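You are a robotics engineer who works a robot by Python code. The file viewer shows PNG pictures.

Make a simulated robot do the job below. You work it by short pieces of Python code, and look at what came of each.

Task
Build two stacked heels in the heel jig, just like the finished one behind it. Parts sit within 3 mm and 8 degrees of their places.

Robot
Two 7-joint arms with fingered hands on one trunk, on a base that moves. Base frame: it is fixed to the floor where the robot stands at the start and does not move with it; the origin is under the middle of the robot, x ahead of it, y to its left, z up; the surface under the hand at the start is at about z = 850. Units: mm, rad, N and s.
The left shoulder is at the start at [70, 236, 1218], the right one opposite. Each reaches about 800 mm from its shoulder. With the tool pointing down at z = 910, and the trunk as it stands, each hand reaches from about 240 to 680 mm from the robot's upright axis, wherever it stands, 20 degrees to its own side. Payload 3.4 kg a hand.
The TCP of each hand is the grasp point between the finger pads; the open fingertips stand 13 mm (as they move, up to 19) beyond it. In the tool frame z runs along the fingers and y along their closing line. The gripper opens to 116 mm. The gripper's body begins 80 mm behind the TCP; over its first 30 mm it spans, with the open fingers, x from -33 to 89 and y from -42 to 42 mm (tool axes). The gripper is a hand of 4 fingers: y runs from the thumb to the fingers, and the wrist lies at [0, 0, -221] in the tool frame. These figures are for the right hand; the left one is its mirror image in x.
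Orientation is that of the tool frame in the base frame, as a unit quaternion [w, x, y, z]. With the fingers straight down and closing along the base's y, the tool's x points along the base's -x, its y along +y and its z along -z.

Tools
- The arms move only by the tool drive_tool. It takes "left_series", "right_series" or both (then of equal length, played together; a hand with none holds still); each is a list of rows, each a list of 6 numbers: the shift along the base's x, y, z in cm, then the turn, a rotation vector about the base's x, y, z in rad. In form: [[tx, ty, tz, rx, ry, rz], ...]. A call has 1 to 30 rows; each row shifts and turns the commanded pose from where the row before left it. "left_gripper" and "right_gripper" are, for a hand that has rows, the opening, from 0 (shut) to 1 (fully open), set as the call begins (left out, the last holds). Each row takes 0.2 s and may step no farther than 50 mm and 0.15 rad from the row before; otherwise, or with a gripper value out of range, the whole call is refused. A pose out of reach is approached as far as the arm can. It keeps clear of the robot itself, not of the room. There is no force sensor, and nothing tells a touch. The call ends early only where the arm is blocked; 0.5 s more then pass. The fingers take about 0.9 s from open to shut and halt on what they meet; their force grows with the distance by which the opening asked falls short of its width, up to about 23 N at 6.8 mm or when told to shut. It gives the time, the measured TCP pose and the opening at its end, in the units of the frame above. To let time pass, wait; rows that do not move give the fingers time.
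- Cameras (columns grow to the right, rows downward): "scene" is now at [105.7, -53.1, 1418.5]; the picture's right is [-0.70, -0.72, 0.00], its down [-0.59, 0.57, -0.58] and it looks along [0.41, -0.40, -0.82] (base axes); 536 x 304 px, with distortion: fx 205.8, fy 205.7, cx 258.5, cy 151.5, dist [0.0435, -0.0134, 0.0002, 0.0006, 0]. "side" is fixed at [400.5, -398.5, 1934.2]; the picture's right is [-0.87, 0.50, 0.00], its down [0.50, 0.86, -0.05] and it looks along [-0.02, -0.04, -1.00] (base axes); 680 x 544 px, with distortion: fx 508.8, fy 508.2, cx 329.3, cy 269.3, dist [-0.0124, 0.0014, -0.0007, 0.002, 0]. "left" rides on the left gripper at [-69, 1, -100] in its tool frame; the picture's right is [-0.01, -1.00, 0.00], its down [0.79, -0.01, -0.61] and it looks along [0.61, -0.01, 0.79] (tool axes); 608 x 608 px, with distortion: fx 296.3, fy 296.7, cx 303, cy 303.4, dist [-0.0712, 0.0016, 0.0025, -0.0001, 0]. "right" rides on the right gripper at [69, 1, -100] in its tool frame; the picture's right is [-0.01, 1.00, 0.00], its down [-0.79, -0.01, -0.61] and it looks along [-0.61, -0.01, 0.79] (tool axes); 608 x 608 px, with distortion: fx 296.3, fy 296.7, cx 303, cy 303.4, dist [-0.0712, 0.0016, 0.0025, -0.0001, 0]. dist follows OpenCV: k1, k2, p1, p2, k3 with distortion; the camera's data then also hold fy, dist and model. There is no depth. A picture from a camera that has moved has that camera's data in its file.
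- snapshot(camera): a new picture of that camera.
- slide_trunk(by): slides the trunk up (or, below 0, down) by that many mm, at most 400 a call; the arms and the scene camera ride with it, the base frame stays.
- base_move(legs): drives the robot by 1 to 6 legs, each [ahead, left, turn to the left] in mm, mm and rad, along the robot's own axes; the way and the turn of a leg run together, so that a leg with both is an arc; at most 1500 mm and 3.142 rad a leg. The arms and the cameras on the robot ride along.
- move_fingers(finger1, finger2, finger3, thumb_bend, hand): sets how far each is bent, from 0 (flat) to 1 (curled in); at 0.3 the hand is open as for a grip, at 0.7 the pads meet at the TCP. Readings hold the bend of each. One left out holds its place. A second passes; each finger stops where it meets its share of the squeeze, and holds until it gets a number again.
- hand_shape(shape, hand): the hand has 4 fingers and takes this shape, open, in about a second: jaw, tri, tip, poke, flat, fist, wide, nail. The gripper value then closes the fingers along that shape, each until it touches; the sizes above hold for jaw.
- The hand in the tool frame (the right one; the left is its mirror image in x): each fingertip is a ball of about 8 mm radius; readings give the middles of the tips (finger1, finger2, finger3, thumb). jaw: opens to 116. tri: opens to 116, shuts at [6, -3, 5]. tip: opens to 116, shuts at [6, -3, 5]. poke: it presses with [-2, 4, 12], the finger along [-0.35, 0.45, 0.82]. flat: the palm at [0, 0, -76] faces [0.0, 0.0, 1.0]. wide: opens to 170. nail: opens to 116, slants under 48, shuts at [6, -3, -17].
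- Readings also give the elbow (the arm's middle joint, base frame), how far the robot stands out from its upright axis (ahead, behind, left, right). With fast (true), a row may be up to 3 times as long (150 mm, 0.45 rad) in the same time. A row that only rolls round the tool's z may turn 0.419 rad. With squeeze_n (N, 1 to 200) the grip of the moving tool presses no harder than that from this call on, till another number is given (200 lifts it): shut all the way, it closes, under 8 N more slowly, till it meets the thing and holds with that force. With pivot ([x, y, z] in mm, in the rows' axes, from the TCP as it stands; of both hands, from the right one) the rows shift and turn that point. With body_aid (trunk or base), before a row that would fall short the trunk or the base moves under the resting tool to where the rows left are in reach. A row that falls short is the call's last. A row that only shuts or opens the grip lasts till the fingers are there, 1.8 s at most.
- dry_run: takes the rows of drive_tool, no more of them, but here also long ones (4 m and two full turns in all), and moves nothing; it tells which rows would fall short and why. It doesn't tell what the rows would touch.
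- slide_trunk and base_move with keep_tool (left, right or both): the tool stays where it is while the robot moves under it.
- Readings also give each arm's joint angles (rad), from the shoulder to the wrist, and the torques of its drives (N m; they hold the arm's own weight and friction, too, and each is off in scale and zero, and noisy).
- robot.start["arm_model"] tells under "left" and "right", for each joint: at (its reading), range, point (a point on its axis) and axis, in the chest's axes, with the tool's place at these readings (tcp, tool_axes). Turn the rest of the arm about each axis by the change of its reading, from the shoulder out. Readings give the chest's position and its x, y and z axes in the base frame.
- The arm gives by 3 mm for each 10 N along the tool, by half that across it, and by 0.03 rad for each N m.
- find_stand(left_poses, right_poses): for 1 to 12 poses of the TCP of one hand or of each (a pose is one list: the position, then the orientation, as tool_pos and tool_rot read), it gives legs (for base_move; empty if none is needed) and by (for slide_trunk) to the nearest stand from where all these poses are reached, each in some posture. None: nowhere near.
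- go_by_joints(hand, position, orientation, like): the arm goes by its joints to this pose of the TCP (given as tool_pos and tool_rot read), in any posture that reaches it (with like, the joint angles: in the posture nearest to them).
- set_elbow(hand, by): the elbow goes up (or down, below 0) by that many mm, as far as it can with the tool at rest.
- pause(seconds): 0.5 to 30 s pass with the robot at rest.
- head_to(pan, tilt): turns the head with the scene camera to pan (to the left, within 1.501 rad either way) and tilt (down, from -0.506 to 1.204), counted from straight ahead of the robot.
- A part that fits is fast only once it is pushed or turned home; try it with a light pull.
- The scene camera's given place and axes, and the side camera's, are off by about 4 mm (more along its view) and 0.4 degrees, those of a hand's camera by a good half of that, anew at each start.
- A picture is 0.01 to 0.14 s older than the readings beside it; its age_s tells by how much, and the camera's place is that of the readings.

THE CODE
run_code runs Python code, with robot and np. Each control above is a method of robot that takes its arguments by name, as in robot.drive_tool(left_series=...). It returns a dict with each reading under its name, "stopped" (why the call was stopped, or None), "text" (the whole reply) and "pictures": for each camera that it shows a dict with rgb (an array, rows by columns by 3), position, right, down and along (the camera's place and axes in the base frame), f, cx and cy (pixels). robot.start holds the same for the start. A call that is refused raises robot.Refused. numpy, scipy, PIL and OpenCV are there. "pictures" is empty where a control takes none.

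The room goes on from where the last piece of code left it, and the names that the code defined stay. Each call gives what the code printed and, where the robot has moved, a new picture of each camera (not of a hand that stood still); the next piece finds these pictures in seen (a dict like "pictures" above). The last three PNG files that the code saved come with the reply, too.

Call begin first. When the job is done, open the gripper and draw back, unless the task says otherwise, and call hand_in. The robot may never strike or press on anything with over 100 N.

Request:
begin()

```text
The code runs in /workdir/runs/start0.
t: 0.0
left_tool_pos: [477.9, -34.2, 1128.4]
left_tool_rot: [0.0, 0.001, 1.0, 0.001]
left_gripper_width: 115.9
left_shape: jaw
left_bend: [0.3, 0.3, 0.3, 0.3]
left_fingertips: [[-19.1, 65.9, 5.0], [19.0, 66.2, 5.4], [19.7, -66.1, 4.1], [-18.8, -65.4, 5.0]]
left_joint angles: [1.772, 0.082, -1.41, 1.237, -1.436, 1.799, -0.382]
left_joint torques: [12.77, 0.54, 4.82, 0.01, 0.01, 0.03, 0.05]
left_elbow: [342.7, 228.7, 1275.7]
right_tool_pos: [327.4, -344.3, 1182.9]
right_tool_rot: [-0.001, 0.0, 1.0, 0.001]
right_gripper_width: 115.9
right_shape: jaw
right_bend: [0.3, 0.3, 0.3, 0.3]
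right_fingertips: [[18.6, 65.3, 4.7], [-19.0, 65.7, 4.8], [-18.6, -65.7, 4.7], [18.7, -66.2, 4.9]]
right_joint angles: [0.298, 2.014, 0.164, 2.115, -0.953, 1.726, 2.135]
right_joint torques: [4.12, 7.5, 5.03, -3.03, 0.05, 0.12, -0.01]
right_elbow: [60.1, -479.1, 1342.9]
trunk travel left (down, up): [-725.0, 215.0]
robot x, y, heading: [-3.1, 2.5, -0.001]
stands out: [573.0, 263.0, 296.0, 559.0]
chest position: [3.4, -2.6, 1218.5]
chest axes: [[1.0, 0.0, -0.0023], [0.0, 1.0, 0.0015], [0.0023, -0.0015, 1.0]]
head pan, tilt: [-0.771, 0.953]
at 0 s; pictures: scene, right, left, side
```

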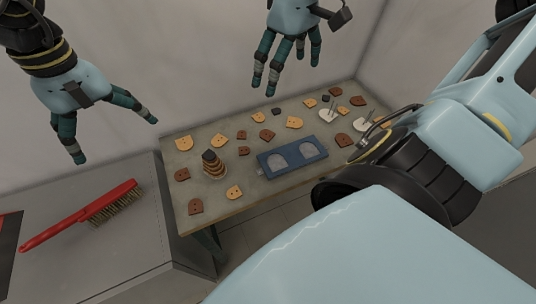

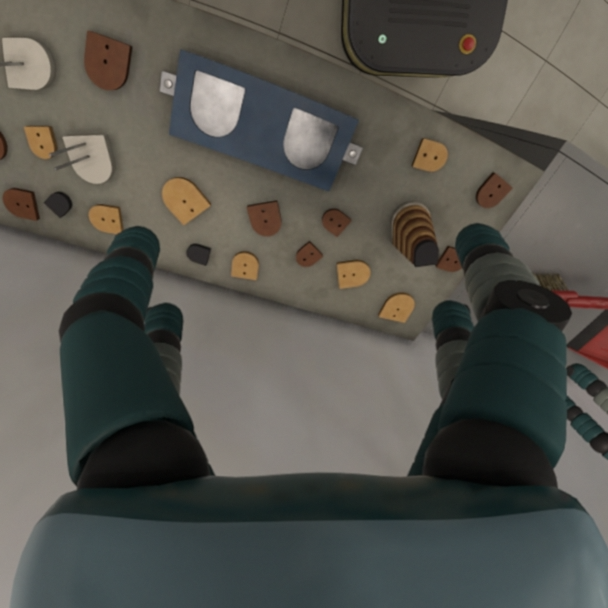

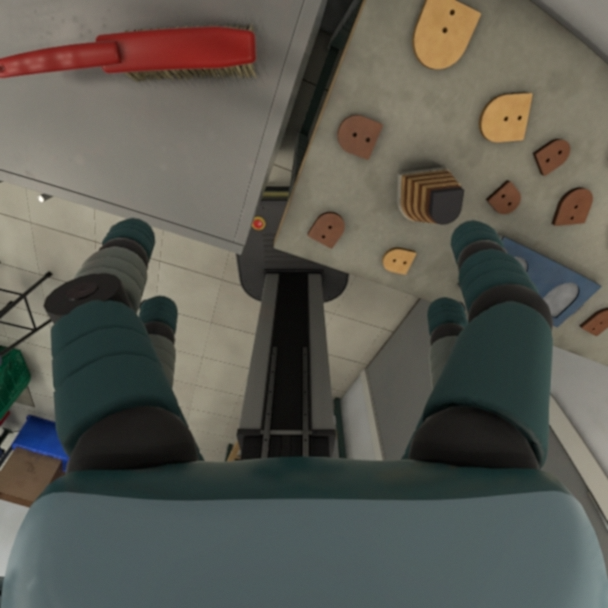

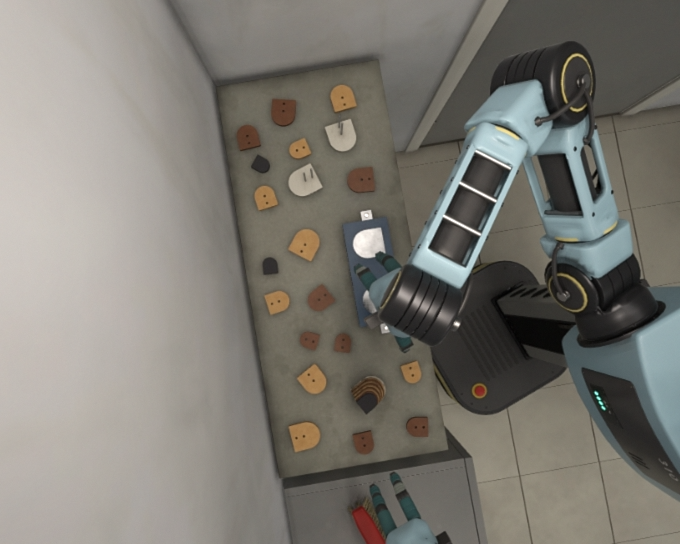

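```python
from PIL import Image
import cv2, json
print(robot.start.keys())
P=robot.start['pictures']
for k,v in P.items():
    print(k,{a:(b if a!='rgb' else b.shape) for a,b in v.items()})
def up(img,box,s,name):
    x0,y0,x1,y1=box
    im=Image.fromarray(img[y0:y1,x0:x1]).resize(((x1-x0)*s,(y1-y0)*s),Image.BICUBIC)
    im.save(name)
up(P['side']['rgb'],(200,50,470,490),3,'a.png')
up(P['right']['rgb'],(0,0,608,350),2,'b.png')
up(P['left']['rgb'],(270,0,608,350),3,'c.png')
print(robot.start['arm_model'])
```

```text
dict_keys(['stopped', 'text', 't', 'left_tool_pos', 'left_tool_rot', 'left_gripper_width', 'left_shape', 'left_bend', 'left_fingertips', 'left_joint angles', 'left_joint torques', 'left_elbow', 'right_tool_pos', 'right_tool_rot', 'right_gripper_width', 'right_shape', 'right_bend', 'right_fingertips', 'right_joint angles', 'right_joint torques', 'right_elbow', 'trunk travel left (down, up)', 'robot x, y, heading', 'stands out', 'chest position', 'chest axes', 'head pan, tilt', 'pictures', 'arm_model'])
scene {'position': array([ 105.7,  -53.1, 1418.5]), 'right': array([-6.973e-01, -7.167e-01,  5.000e-04]), 'down': array([-0.5859,  0.5696, -0.5764]), 'along': array([ 0.4128, -0.4023, -0.8172]), 'f': 205.8, 'cx': 258.5, 'cy': 151.5, 'fy': 205.7, 'dist': array([ 0.0435, -0.0134,  0.0002,  0.0006,  0.    ]), 'model': 'radial', 'age_s': 0.028, 'rgb': (304, 536, 3)}
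right {'position': array([ 259.9, -341.4, 1283.3]), 'right': array([0.0097, 1.    , 0.0011]), 'down': array([ 0.7959, -0.0084,  0.6054]), 'along': array([ 0.6054, -0.005 , -0.7959]), 'f': 296.3, 'cx': 303.0, 'cy': 303.4, 'fy': 296.7, 'dist': array([-0.0712,  0.0016,  0.0025, -0.0001,  0.    ]), 'model': 'radial', 'age_s': 0.019, 'rgb': (608, 608, 3)}
left {'position': array([ 547.5,  -33.3, 1228.1]), 'right': array([ 9.4e-03, -1.0e+00, -8.0e-04]), 'down': array([-0.7949, -0.008 ,  0.6067]), 'along': array([-0.6067, -0.0051, -0.7949]), 'f': 296.3, 'cx': 303.0, 'cy': 303.4, 'fy': 296.7, 'dist': array([-0.0712,  0.0016,  0.0025, -0.0001,  0.    ]), 'model': 'radial', 'age_s': 0.025, 'rgb': (608, 608, 3)}
side {'position': array([ 400.5, -398.5, 1934.2]), 'right': array([-0.8656,  0.5007,  0.    ]), 'down': array([ 0.5001,  0.8646, -0.0475]), 'along': array([-0.0238, -0.0411, -0.9989]), 'f': 508.8, 'cx': 329.3, 'cy': 269.3, 'fy': 508.2, 'dist': array([-0.0124,  0.0014, -0.0007,  0.002 ,  0.    ]), 'model': 'radial', 'age_s': 0.046, 'rgb': (544, 680, 3)}
{'left': {'at': [1.77186, 0.08221, -1.41005, 1.23831, -1.43658, 1.80031, -0.3831], 'range': [[-1.15192, 2.96706], [-0.40143, 2.56563], [-2.56563, 2.56563], [0.03491, 2.51327], [-2.86234, 2.86234], [-2.00713, 2.00713], [-3.00197, 3.00197]], 'point': [[67.2, 171.0, 0.0], [67.2, 237.9, -0.1], [147.3, 244.7, 16.4], [335.5, 232.2, 59.9], [396.8, 156.0, 86.1], [471.7, -30.3, 133.7], [471.9, -30.4, 78.7]], 'axis': [[0.0, -1.0, 0.0015], [-0.2019, 0.0015, 0.9794], [-0.9761, -0.0823, -0.2011], [0.2122, -0.161, -0.9639], [-0.3631, 0.9028, -0.2307], [0.9275, 0.3738, 0.003], [-0.004, 0.0019, 1.0]], 'slides': [False, False, False, False, False, False, False], 'tcp': [472.6, -30.8, -87.7], 'tool_axes': [[-1.0, 0.0, -0.004], [0.0, 1.0, -0.0019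], [0.004, -0.0019, -1.0]]}, 'right': {'at': [0.29775, 2.01359, 0.16406, 2.11604, -0.95243, 1.72648, 2.13524], 'range': [[-1.15192, 2.96706], [-0.40143, 2.56563], [-2.56563, 2.56563], [0.03491, 2.51327], [-2.86234, 2.86234], [-2.00713, 2.00713], [-3.00197, 3.00197]], 'point': [[67.2, -167.4, 0.5], [67.2, -234.3, 0.6], [56.8, -308.4, 34.3], [58.3, -479.2, 125.3], [149.6, -449.0, 157.0], [321.8, -339.9, 189.4], [322.0, -340.0, 134.4]], 'axis': [[0.0, -1.0, 0.0015], [-0.9553, -0.0004, -0.2956], [-0.1266, -0.903, 0.4106], [-0.4195, 0.4238, 0.8027], [0.8342, 0.5286, 0.1569], [-0.5348, 0.845, -0.0035], [0.0035, -0.0019, -1.0]], 'slides': [False, False, False, False, False, False, False], 'tcp': [322.6, -340.3, -32.0], 'tool_axes': [[-1.0, 0.0001, -0.0035], [0.0001, 1.0, -0.0019], [0.0035, -0.0019, -1.0]]}}
at 0 s; pictures: a.png, b.png, c.png
```

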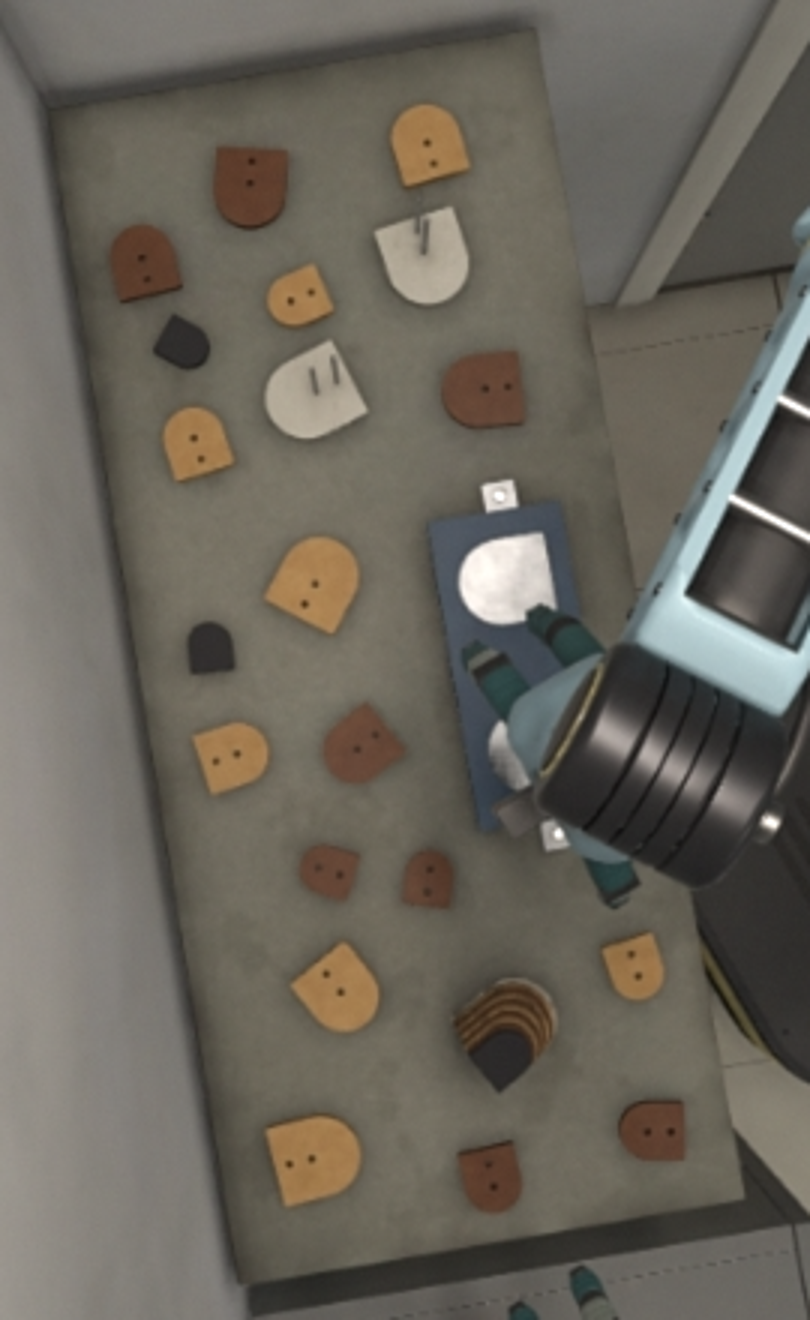

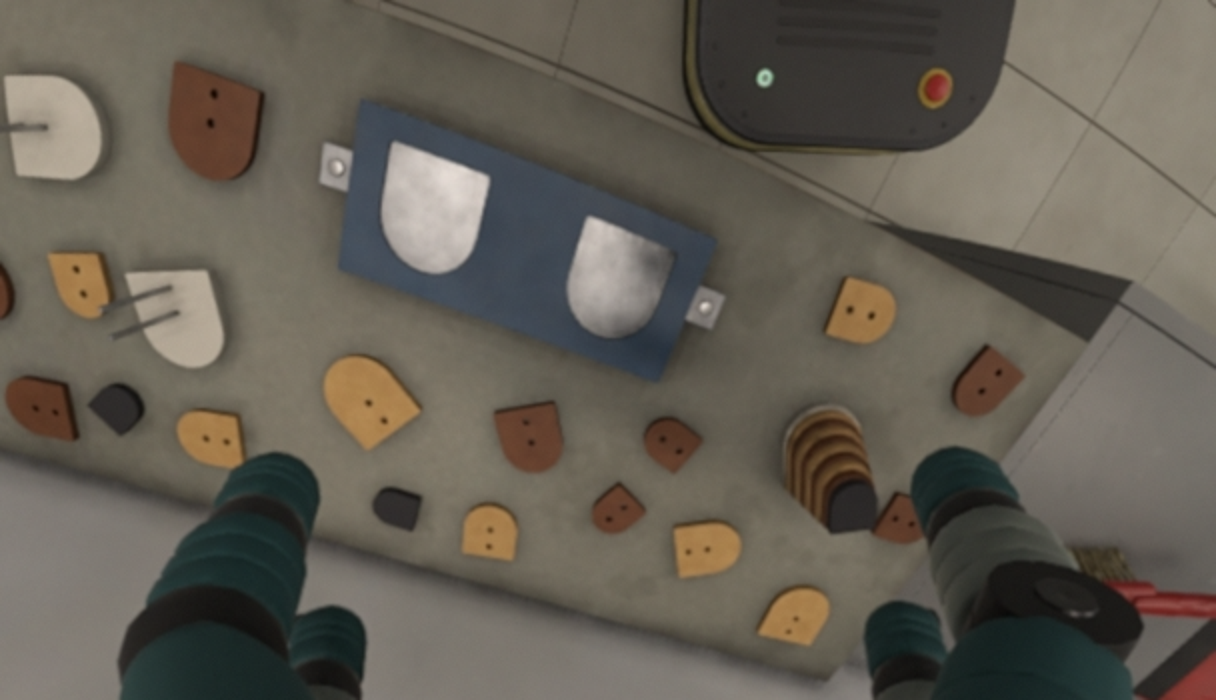

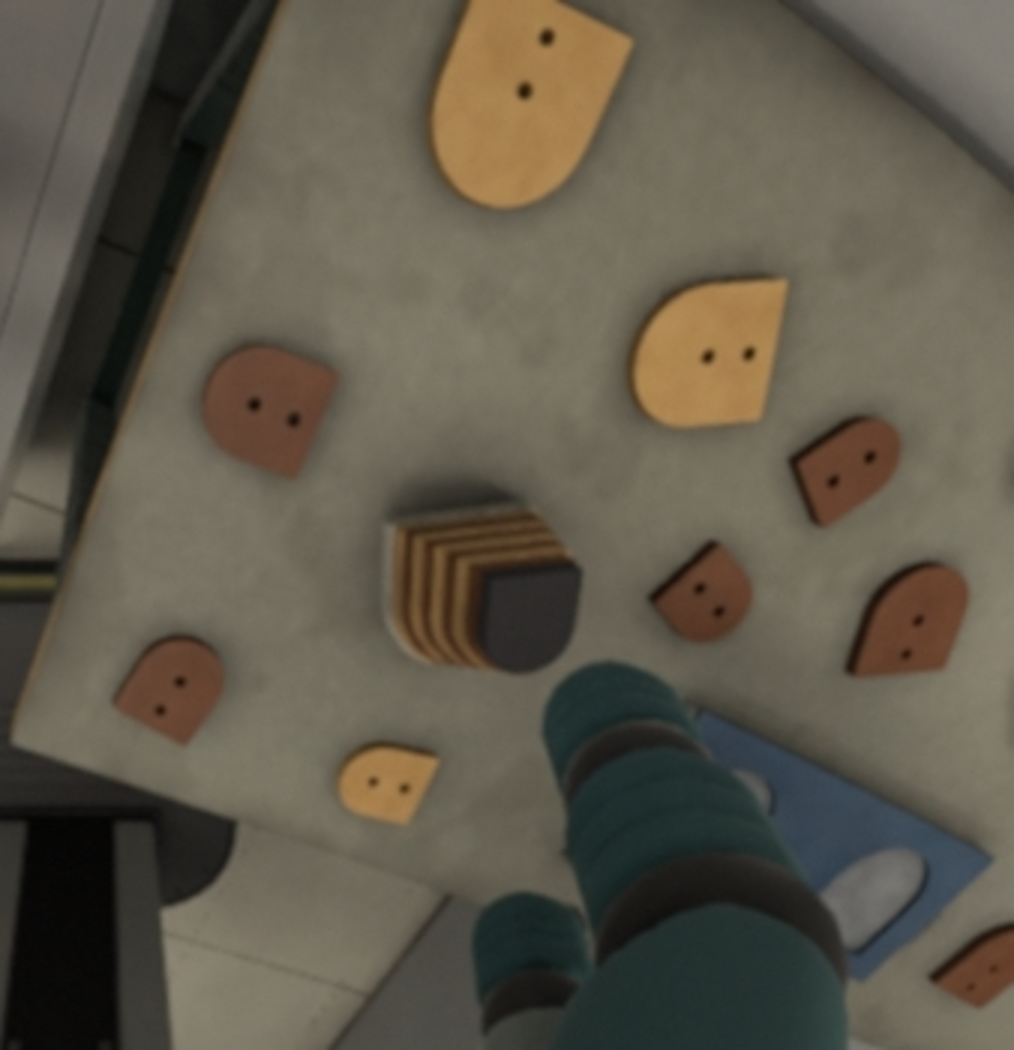

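```python
from PIL import ImageDraw
from scipy.spatial.transform import Rotation as Rot
def camR(c): return np.array([c['right'],c['down'],c['along']])
def proj(c,X):
    X=np.asarray(X,float); sh=X.shape[:-1]
    p=(X.reshape(-1,3)-c['position'])@camR(c).T
    x=p[:,0]/p[:,2]; y=p[:,1]/p[:,2]
    k1,k2,p1,p2,k3=c['dist']; r2=x*x+y*y
    rad=1+k1*r2+k2*r2*r2+k3*r2**3
    xd=x*rad+2*p1*x*y+p2*(r2+2*x*x); yd=y*rad+p1*(r2+2*y*y)+2*p2*x*y
    u=c['f']*xd+c['cx']; v=c['fy']*yd+c['cy']
    bad=(p[:,2]<=1)|(r2>4)
    u[bad]=-1e4; v[bad]=-1e4
    return np.stack([u,v],-1).reshape(sh+(2,))
def ray(c,uv):
    uv=np.asarray(uv,float).reshape(-1,2)
    xd=(uv[:,0]-c['cx'])/c['f']; yd=(uv[:,1]-c['cy'])/c['fy']
    k1,k2,p1,p2,k3=c['dist']; x=xd.copy(); y=yd.copy()
    for i in range(30):
        r2=x*x+y*y; rad=1+k1*r2+k2*r2*r2+k3*r2**3
        x=(xd-(2*p1*x*y+p2*(r2+2*x*x)))/rad; y=(yd-(p1*(r2+2*y*y)+2*p2*x*y))/rad
    d=np.stack([x,y,np.ones_like(x)],-1)@camR(c)
    return d/np.linalg.norm(d,axis=1,keepdims=True)
def onz(c,uv,z):
    d=ray(c,uv); t=(z-c['position'][2])/d[:,2]
    return c['position']+d*t[:,None]
def tri(obs):
    A=np.zeros((3,3)); b=np.zeros(3); L=[]
    for c,uv in obs:
        d=ray(c,uv)[0]; M=np.eye(3)-np.outer(d,d); A+=M; b+=M@c['position']; L.append((M,c['position']))
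    X=np.linalg.solve(A,b)
    return X,[round(float(np.linalg.norm(M@(X-p))),2) for M,p in L]
def ortho(c,x0,x1,y0,y1,z,s,name=None,grid=50):
    # picture: up = +x, left = +y
    H=int((x1-x0)*s); W=int((y1-y0)*s)
    xs=x1-(np.arange(H)+.5)/s; ys=y1-(np.arange(W)+.5)/s
    X,Y=np.meshgrid(xs,ys,indexing='ij')
    uv=proj(c,np.stack([X,Y,np.full_like(X,z)],-1)).astype(np.float32)
    im=cv2.remap(c['rgb'],uv[...,0],uv[...,1],cv2.INTER_CUBIC)
    if name:
        I=Image.fromarray(im); d=ImageDraw.Draw(I)
        if grid:
            for x in np.arange(np.ceil(x0/grid)*grid,x1,grid):
                r=(x1-x)*s; d.line([(0,r),(12,r)],fill=(255,255,0)); d.text((14,r-5),str(int(x)),fill=(255,255,0))
                for y in np.arange(np.ceil(y0/grid)*grid,y1,grid):
                    q=(y1-y)*s; d.line([(q-2,r),(q+2,r)],fill=(0,255,255)); d.line([(q,r-2),(q,r+2)],fill=(0,255,255))
            for y in np.arange(np.ceil(y0/grid)*grid,y1,grid):
                q=(y1-y)*s; d.line([(q,0),(q,12)],fill=(255,255,0)); d.text((q-10,14),str(int(y)),fill=(255,255,0))
        I.save(name)
    return im
ortho(P['side'],-100,800,-1000,100,850,1.1,'a.png');
ortho(P['right'],-100,800,-1000,100,850,1.1,'b.png');
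print(tri([(P['side'],(200+640/3,50+976/3)),(P['right'],(871/2,315/2)),(P['left'],(270+373/3,782/3))]))
print(tri([(P['side'],(200+341/3,50+992/3)),(P['right'],(707/2,549/2)),(P['left'],(270+708/3,357/3))]))
print(tri([(P['side'],(200+500/3,50+1058/3)),(P['right'],(853/2,507/2)),(P['left'],(270+528/3,617/3))]))
```

```text
(array([ 337.94396882, -163.39002095,  856.49084685]), [4.48, 0.91, 4.77])
(array([ 523.75291084, -258.23027801,  858.72464309]), [3.61, 0.92, 4.24])
(array([ 446.0834852 , -178.59729039,  932.03284162]), [2.08, 1.85, 3.86])
at 0 s; pictures: a.png, b.png
```

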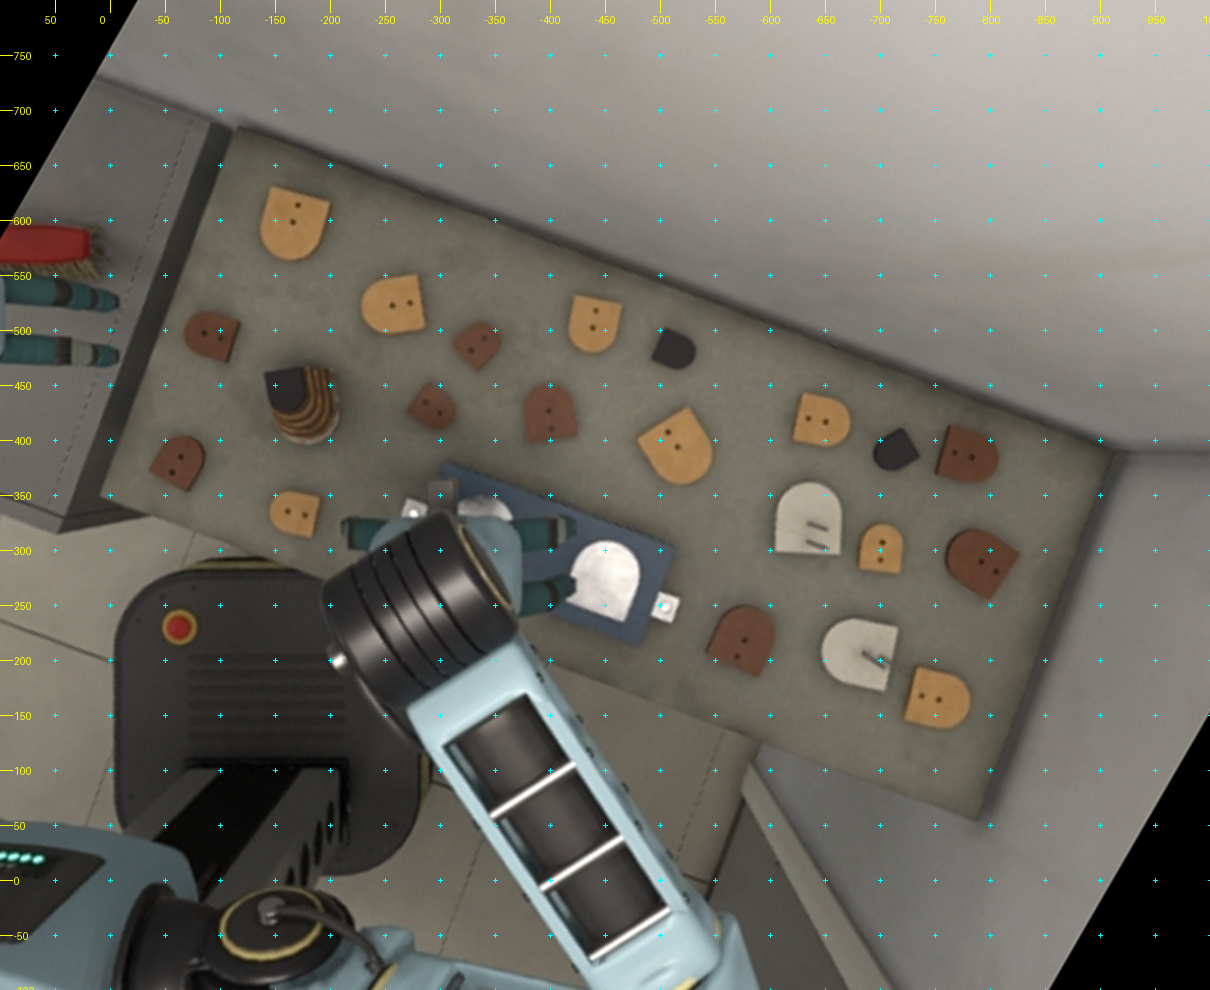

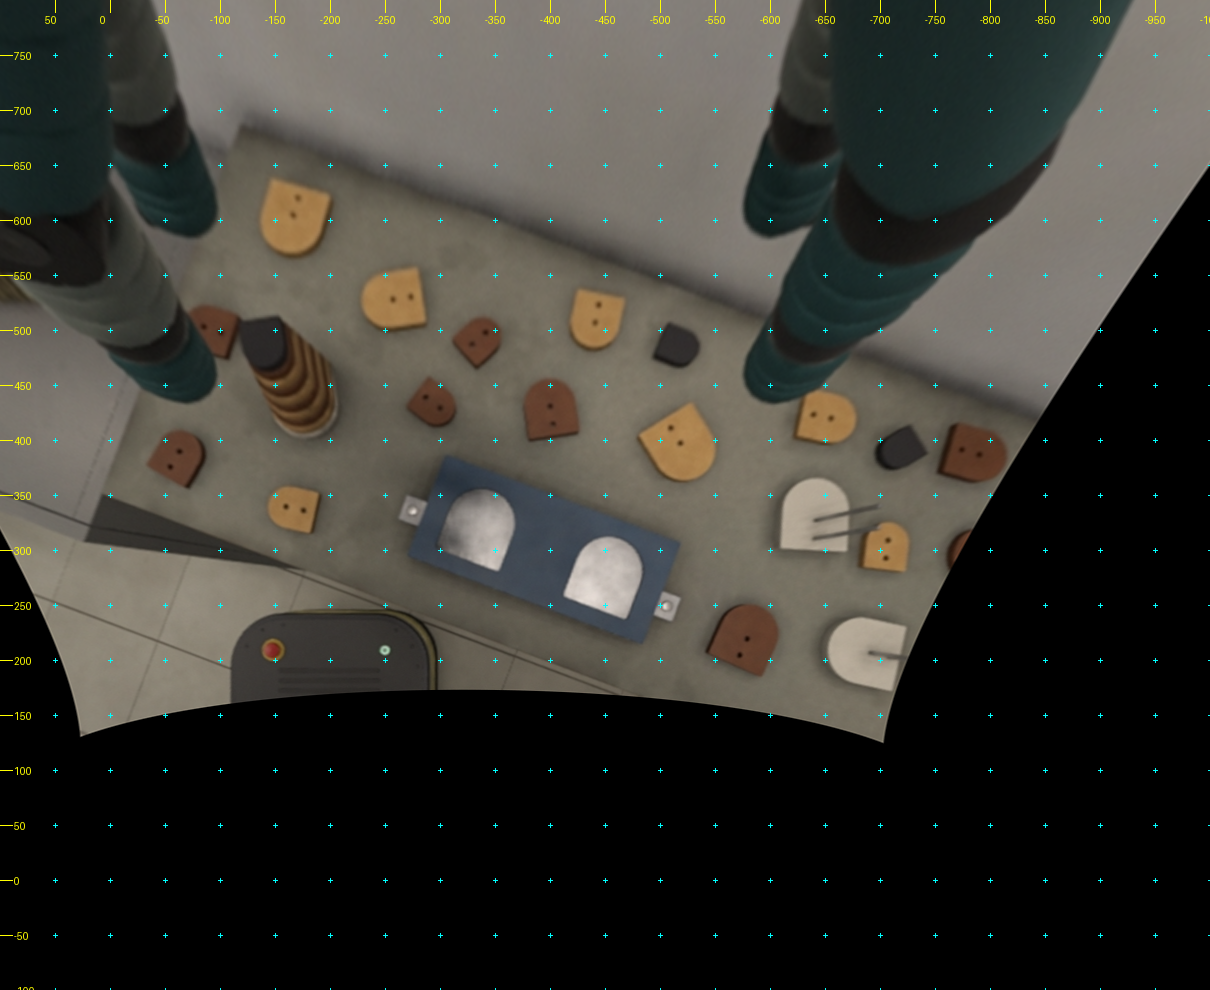

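```python
import time, pickle
ST=dict(robot.start)
def q2R(q): return Rot.from_quat([q[1],q[2],q[3],q[0]]).as_matrix()
def R2q(R):
    q=Rot.from_matrix(R).as_quat(); return [q[3],q[0],q[1],q[2]]
def upd(r):
    for k,v in r.items():
        if k not in('pictures',): ST[k]=v
    if r.get('stopped'): print('STOPPED:',r['stopped'])
    return r
def pose(h): return np.array(ST[h+'_tool_pos'],float), q2R(ST[h+'_tool_rot'])
CMD={h:pose(h) for h in('left','right')}
def resync(h=None):
    for k in ([h] if h else ['left','right']): CMD[k]=pose(k)
def Rz(a): return Rot.from_rotvec([0,0,a]).as_matrix()
def Ry(a): return Rot.from_rotvec([0,a,0]).as_matrix()
def Rx(a): return Rot.from_rotvec([a,0,0]).as_matrix()
RD=np.diag([-1.,1,-1])
def down(yaw_deg,pitch_deg=0,roll_deg=0): return Rz(np.radians(yaw_deg))@RD@Ry(np.radians(pitch_deg))@Rx(np.radians(roll_deg))
def mkrows(p0,R0,p1,R1,step=40,rstep=0.13,rv=None):
    d=np.asarray(p1,float)-p0
    if rv is None: rv=Rot.from_matrix(R1@R0.T).as_rotvec()
    n=int(max(1,np.ceil(np.linalg.norm(d)/step-1e-6),np.ceil(np.linalg.norm(rv)/rstep-1e-6)))
    return [list(map(float,np.r_[d/n/10,rv/n])) for i in range(n)]
def play(h,rows,grip=None,**kw):
    r=None
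    for i in range(0,len(rows),30):
        a={h+'_series':rows[i:i+30]}
        if grip is not None and i==0: a[h+'_gripper']=float(grip)
        r=upd(robot.drive_tool(**a,**kw))
        p,R=CMD[h]
        for w in rows[i:i+30]:
            p=p+np.array(w[:3])*10; R=Rot.from_rotvec(w[3:]).as_matrix()@R
        CMD[h]=(p,R)
        if r.get('stopped'):
            print(r['text']); resync(h); raise RuntimeError('stopped')
    return r
def go(h,p,R=None,step=40,rstep=0.13,grip=None,rv=None,**kw):
    p0,R0=CMD[h]
    if R is None: R=R0
    if p is None: p=p0
    return play(h,mkrows(p0,R0,p,R,step,rstep,rv),grip,**kw)
def dry(h,p,R=None,rv=None):
    p0,R0=CMD[h]
    if R is None: R=R0
    rows=mkrows(p0,R0,p,R,60,0.25,rv)
    r=robot.dry_run(**{h+'_series':rows}); return r
def snap(cam):
    r=robot.snapshot(camera=cam); 
    for k,v in r.items():
        if k.startswith(('left_','right_')): ST[k]=v
    c=r['pictures'][cam]
    if cam in('left','right'): c['tool']=pose(cam)
    return c
def stat(h):
    p,R=pose(h); pc,Rc=CMD[h]
    print(h,'pos',p.round(1),'err',(p-pc).round(1),'roterr',np.degrees(Rot.from_matrix(R@Rc.T).as_rotvec()).round(2),'w',ST[h+'_gripper_width'],'elbow',ST[h+'_elbow'],'q',np.round(ST[h+'_joint angles'],2))
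np.set_printoptions(suppress=True,precision=2,linewidth=160)
print(dry('right',[400,-260,1050],down(-20))['text'])
r=robot.snapshot(camera='right'); print(r.keys()); print(r['text'])
```

```text
every row is in reach
right fingertips at the last pose, as now bent (base frame): [[404.0, -190.0, 1046.0], [440.0, -203.0, 1046.0], [394.0, -327.0, 1047.0], [359.0, -314.0, 1047.0]]
dict_keys(['stopped', 'text', 'taken', 'pictures'])
taken
at 0 s; pictures: scene, side
```

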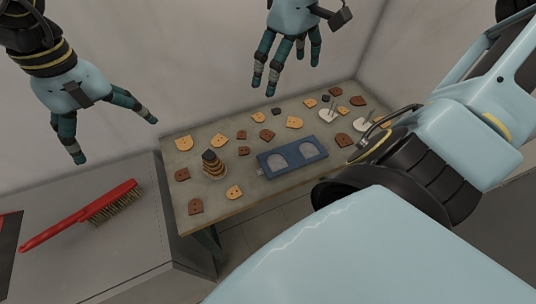

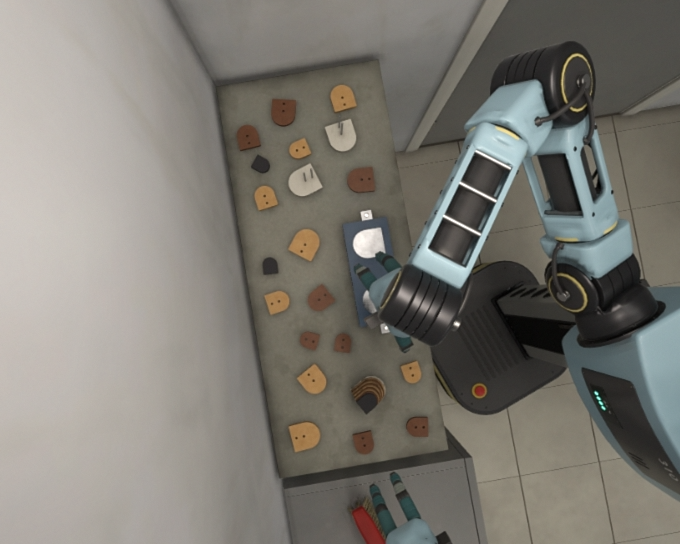

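```python
go('right',[380,-300,1020],down(-20)); stat('right')
c1=snap('right')
up(c1['rgb'],(0,0,608,400),2,'a.png')
```

```text
right pos [ 378.1 -300.3 1021.1] err [-1.9 -0.3  1.1] roterr [-0.32  0.17  0.08] w 115.9 elbow [145.6, -460.3, 1360.8] q [-0.31  2.16  0.23  2.2  -1.18  1.15  2.63]
at 2 s; pictures: scene, right, side, a.png
```

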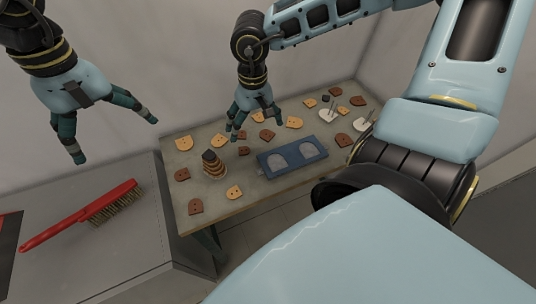

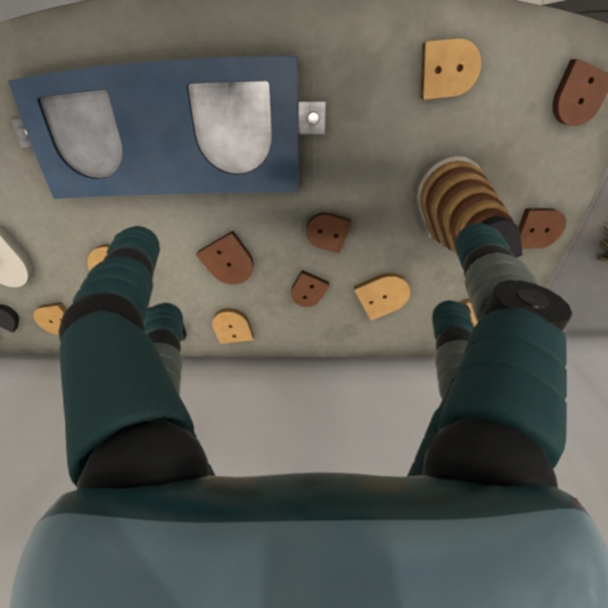

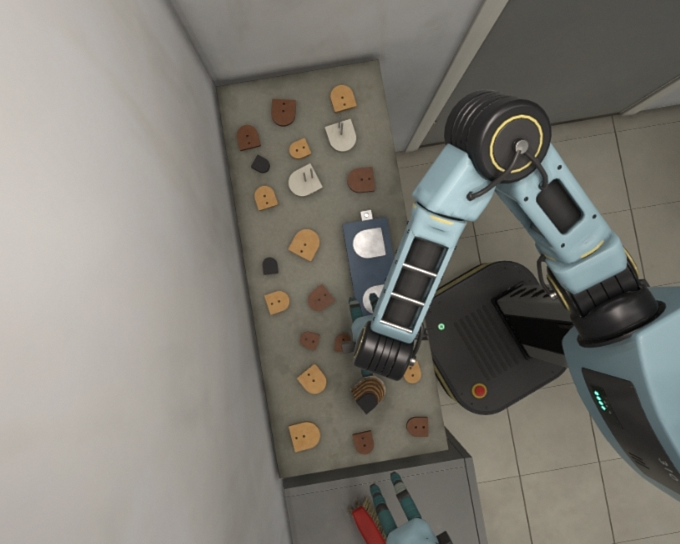

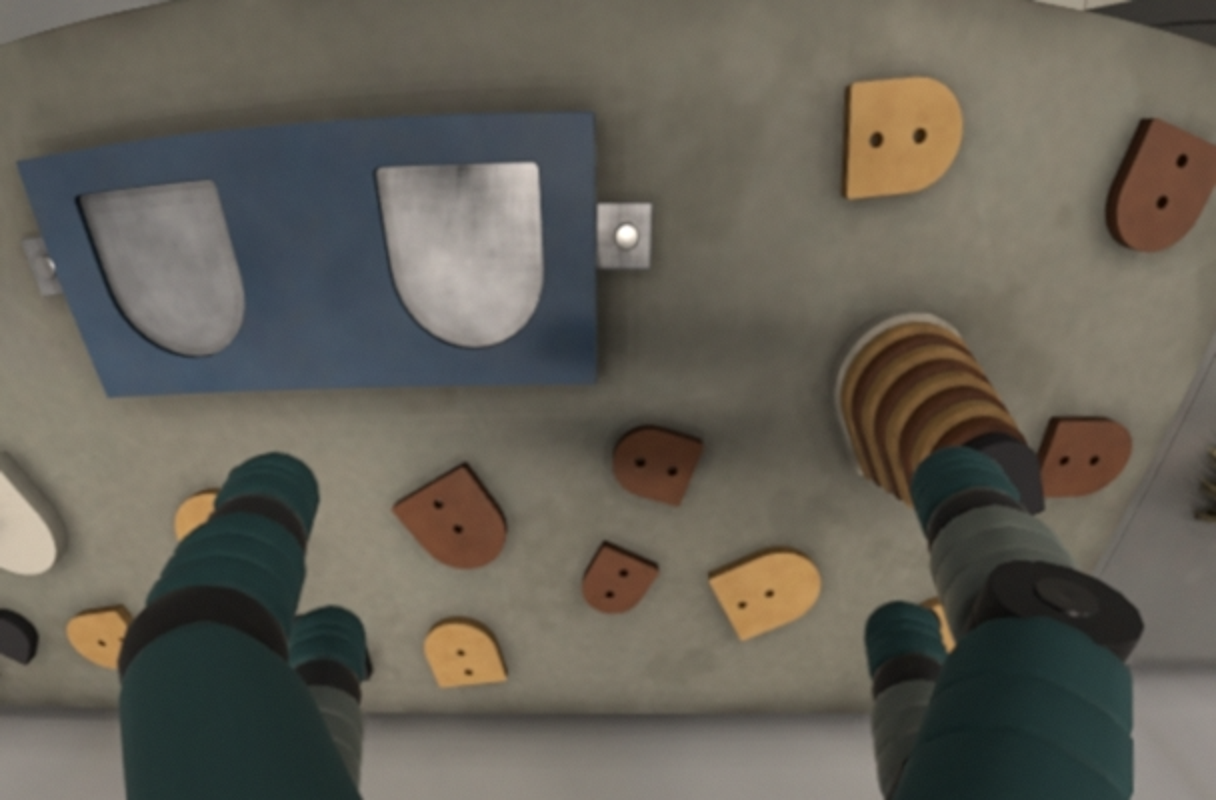

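```python
S=seen['side']
print(tri([(S,(479,391)),(P['right'],(467.5,44)),(P['left'],(258,223))]))
print(tri([(S,(441,326.5)),(P['right'],(382.5,39))]))
ortho(S,-400,700,-900,400,250,0.8,'a.png',100);
# jig points from two hand pictures
for a,b in [((871/2,315/2),(919/2,136/2)),((850/2,310/2),(876/2,139/2)),((705/2,307/2),(627/2,236/2)),((717/2,240/2),(594/2,114/2)),((660/2,381/2),(597/2,382/2)),((339/2,269/2),(106/2,396/2)),((362/2,100/2),(18/2,162/2)),((531/2,442/2),(458/2,529/2)),((707/2,549/2),(769/2,593/2))]:
    print(tri([(P['right'],a),(c1,b)]))
```

```text
(array([136.76, 127.55, 228.93]), [4.77, 1.7, 5.92])
(array([ 138.54, -121.82,  255.26]), [1.56, 1.56])
(array([ 336.51, -166.34,  865.95]), [0.06, 0.06])
(array([ 332.2 , -184.55,  874.56]), [0.0, 0.0])
(array([ 334.72, -275.52,  855.45]), [0.25, 0.25])
(array([ 293.67, -273.25,  868.71]), [0.07, 0.07])
(array([ 379.91, -305.09,  870.61]), [0.11, 0.11])
(array([ 304.17, -508.25,  872.84]), [0.4, 0.4])
(array([ 217.65, -475.98,  870.97]), [0.14, 0.14])
(array([ 426.23, -398.29,  861.5 ]), [0.13, 0.13])
(array([ 523.29, -258.39,  857.73]), [0.04, 0.04])
at 2 s; pictures: a.png
```

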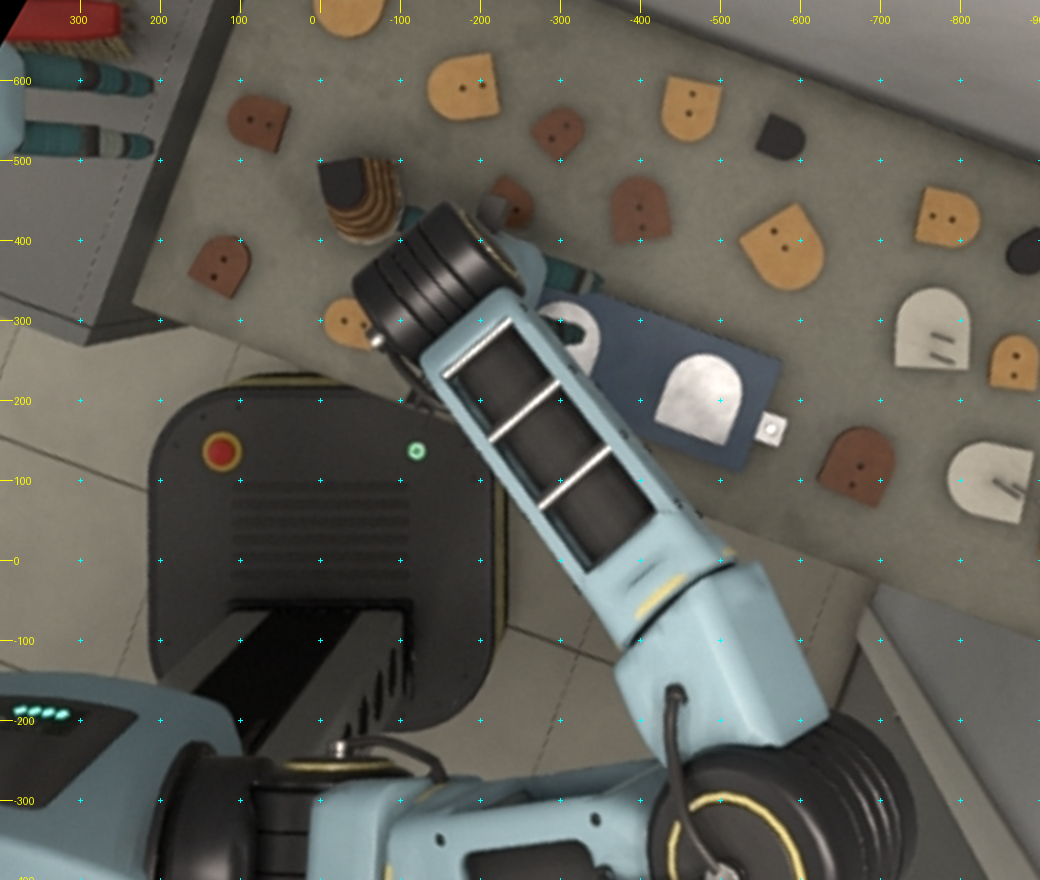

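```python
go('left',[400,180,1128]); stat('left')
r=upd(robot.base_move(legs=[[0,0,-0.355],[35,-110,0]])); print(r['text'])
resync()
upd(robot.head_to(pan=-0.35,tilt=1.0));
```

```text
left pos [ 397.2  179.9 1127.9] err [-2.8 -0.1 -0.1] roterr [0.   0.11 0.  ] w 115.9 elbow [251.8, 436.7, 1264.8] q [ 1.81  0.92 -1.4   2.03 -1.28  1.83 -0.41]
t: 6.9
left_tool_pos: [430.6, -82.0, 1127.9]
left_tool_rot: [-0.001, 0.172, 0.985, 0.001]
left_gripper_width: 115.9
left_shape: jaw
left_bend: [0.3, 0.3, 0.3, 0.3]
left_fingertips: [[-19.1, 65.9, 5.0], [19.0, 66.2, 5.4], [19.7, -66.1, 4.1], [-18.8, -65.4, 5.0]]
left_joint angles: [1.806, 0.918, -1.398, 2.025, -1.278, 1.827, -0.414]
left_joint torques: [9.97, -0.45, 5.16, -0.7, 0.08, 0.12, 0.08]
left_elbow: [383.8, 211.4, 1265.6]
right_tool_pos: [252.3, -526.2, 1021.5]
right_tool_rot: [-0.002, 0.34, 0.941, 0.0]
right_gripper_width: 115.9
right_shape: jaw
right_bend: [0.3, 0.3, 0.3, 0.3]
right_fingertips: [[18.6, 65.3, 4.7], [-19.0, 65.7, 4.8], [-18.6, -65.7, 4.7], [18.7, -66.2, 4.9]]
right_joint angles: [-0.312, 2.164, 0.225, 2.199, -1.169, 1.148, 2.621]
right_joint torques: [7.35, 5.87, 4.82, -2.04, 0.0, 0.15, 0.02]
right_elbow: [-23.2, -596.2, 1356.9]
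trunk travel left (down, up): [-724.0, 216.0]
robot x, y, heading: [-5.5, -118.4, -0.342]
stands out: [493.0, 263.0, 500.0, 540.0]
chest position: [-2.6, -117.5, 1217.8]
chest axes: [[0.941, -0.3385, -0.0028], [0.3385, 0.941, 0.0019], [0.002, -0.0027, 1.0]]
head pan, tilt: [-0.771, 0.953]
at 8 s; pictures: scene, right, left, side
```

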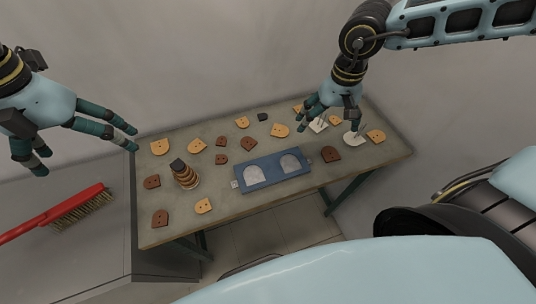

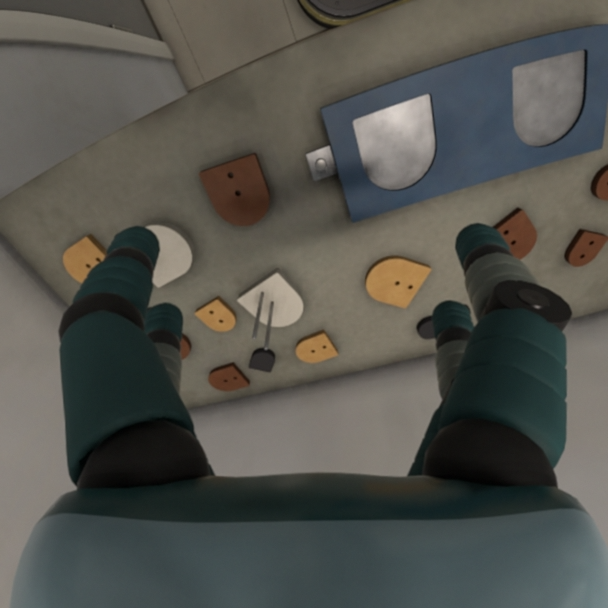

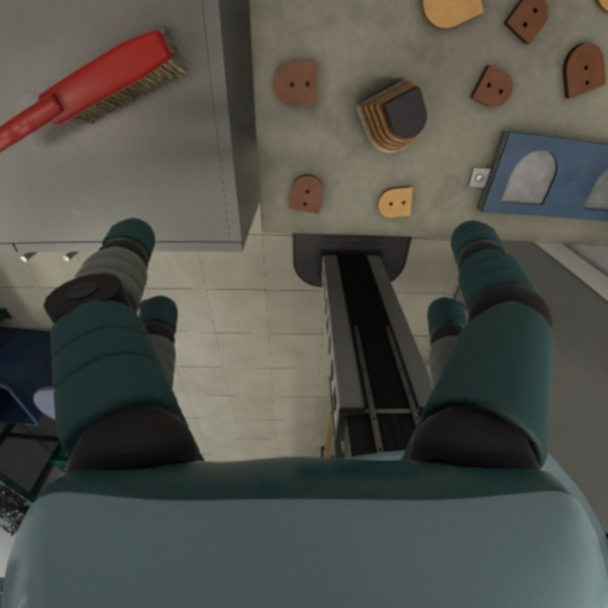

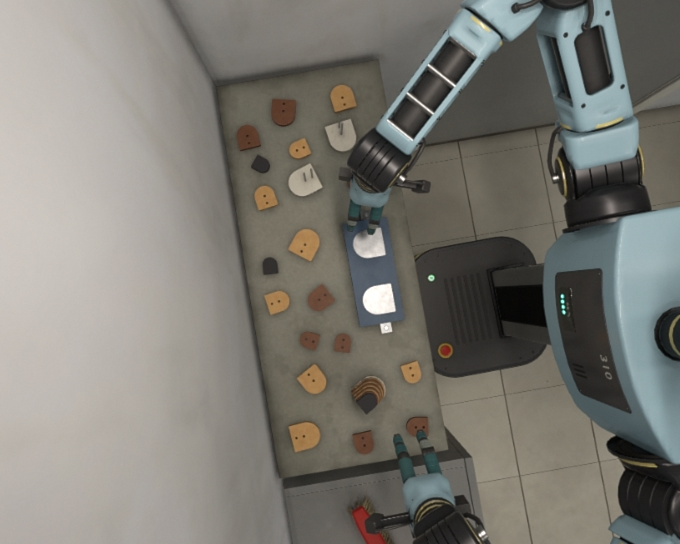

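```python
BA=np.radians(-20.4); RB=Rz(BA)   # bench -> base
def pose(h): return RB.T@np.array(ST[h+'_tool_pos'],float), RB.T@q2R(ST[h+'_tool_rot'])
def tobase(rows): return [list(map(float,np.r_[RB@np.array(w[:3]),RB@np.array(w[3:])])) for w in rows]
def play(h,rows,grip=None,**kw):
    r=None
    for i in range(0,len(rows),30):
        a={h+'_series':tobase(rows[i:i+30])}
        if grip is not None and i==0: a[h+'_gripper']=float(grip)
        r=upd(robot.drive_tool(**a,**kw))
        p,R=CMD[h]
        for w in rows[i:i+30]:
            p=p+np.array(w[:3])*10; R=Rot.from_rotvec(w[3:]).as_matrix()@R
        CMD[h]=(p,R)
        if r.get('stopped'):
            print(r['text']); resync(h); raise RuntimeError('stopped')
    return r
def yawof(R): 
    x=-R[:,0]; return np.degrees(np.arctan2(x[1],x[0]))
def dry(h,p,R=None,rv=None):
    p0,R0=CMD[h]
    if R is None: R=R0
    rows=mkrows(p0,R0,p,R,60,0.25,rv)
    return robot.dry_run(**{h+'_series':tobase(rows)})['text']
def conv(c):
    c=dict(c)
    for k in('position','right','down','along'): c[k]=RB.T@np.array(c[k],float)
    return c
def snap(cam):
    c=conv(robot.snapshot(camera=cam)['pictures'][cam]); c['name']=cam
    if cam in('left','right'):
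        c['tool']=pose(cam); c['q']=list(ST[cam+'_joint angles']); c['tips']=np.array(ST[cam+'_fingertips'])
    return c
def stat(h):
    p,R=pose(h); pc,Rc=CMD[h]
    print(h,'pos',p.round(1),'yaw %.1f'%yawof(R),'err',(p-pc).round(1),'roterr',np.degrees(Rot.from_matrix(R@Rc.T).as_rotvec()).round(2),'w',ST[h+'_gripper_width'],'elbow',(RB.T@np.array(ST[h+'_elbow'])).round(0),'q',np.round(ST[h+'_joint angles'],2))
resync(); stat('right'); stat('left')
SV=[]
go('left',[430,250,1128])
for p in [(450,-420,1000),(450,-560,1000),(560,-560,1000),(560,-420,1000),(560,-280,1000),(450,-280,1000),(450,-140,1000),(560,-140,1000)]:
    t=dry('right',p,down(0))
    if not t.startswith('every'): print(p,t); continue
    go('right',p,down(0)); robot.pause(seconds=0.5) if 0 else None
    stat('right'); SV.append(snap('right'))
ortho(SV[1],300,720,-760,-380,858,2.5,'a.png');
ortho(SV[2],300,720,-760,-380,858,2.5,'b.png');
```

```text
right pos [ 418.  -404.4 1021.6] yaw -19.3 err [0. 0. 0.] roterr [0. 0. 0.] w 115.9 elbow [ 186. -567. 1357.] q [-0.31  2.16  0.22  2.2  -1.17  1.15  2.62]
left pos [ 432.1   74.2 1128.1] yaw 0.6 err [0. 0. 0.] roterr [0. 0. 0.] w 115.9 elbow [ 287.  328. 1266.] q [ 1.81  0.92 -1.4   2.02 -1.28  1.83 -0.41]
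right pos [ 451.8 -419.9 1000.8] yaw 0.0 err [1.8 0.1 0.8] roterr [ 0.25 -0.07  0.01] w 115.9 elbow [ 208. -565. 1346.] q [-0.48  2.16  0.3   2.06 -1.2   1.12  2.22]
right pos [ 450.7 -559.6 1001.4] yaw 0.0 err [0.7 0.4 1.4] roterr [ 0.   -0.    0.01] w 115.9 elbow [ 158. -603. 1298.] q [-0.18  1.9  -0.02  1.82 -1.3   1.3   1.82]
right pos [ 562.2 -560.1 1003.1] yaw 0.0 err [ 2.2 -0.1  3.1] roterr [0.09 0.13 0.01] w 115.9 elbow [ 266. -549. 1311.] q [-0.88  2.25  0.44  1.27 -0.98  1.22  1.61]
right pos [ 560.8 -419.8 1001.1] yaw -0.1 err [0.8 0.2 1.1] roterr [-0.25  0.07 -0.11] w 115.9 elbow [ 289. -507. 1342.] q [-0.85  2.44  0.5   1.54 -0.96  1.12  1.98]
right pos [ 559.8 -280.2  999. ] yaw -0.1 err [-0.2 -0.2 -1. ] roterr [-0.13  0.09 -0.11] w 115.9 elbow [ 338. -474. 1307.] q [-1.12  2.57  0.96  1.55 -1.17  1.25  2.38]
right pos [ 449.5 -280.5 1001.4] yaw -0.1 err [-0.5 -0.5  1.4] roterr [ 0.02 -0.11 -0.11] w 115.9 elbow [ 290. -520. 1327.] q [-0.93  2.35  0.88  2.08 -1.27  1.19  2.66]
(450, -140, 1000) right hand would fall short: row 2, 3 (row 2: joint 1, 2 at its end (1 is at the shoulder); short by 9.0 mm and 0.0 rad; another posture of the arm reaches the last pose; with body_aid the robot looks for a place from which the rows are in reach)
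right fingertips at the last pose, as now bent (base frame): [[378.0, -219.0, 996.0], [414.0, -233.0, 996.0], [367.0, -356.0, 996.0], [332.0, -343.0, 996.0]]
(560, -140, 1000) right hand would fall short: row 2, 3 (row 2: joint 1, 2 at its end (1 is at the shoulder); short by 44.0 mm and 0.0 rad; another posture of the arm reaches the last pose; with body_aid the robot looks for a place from which the rows are in reach)
right fingertips at the last pose, as now bent (base frame): [[481.0, -257.0, 996.0], [516.0, -271.0, 996.0], [470.0, -394.0, 996.0], [435.0, -381.0, 996.0]]
at 20 s; pictures: scene, right, left, side, a.png, b.png
```

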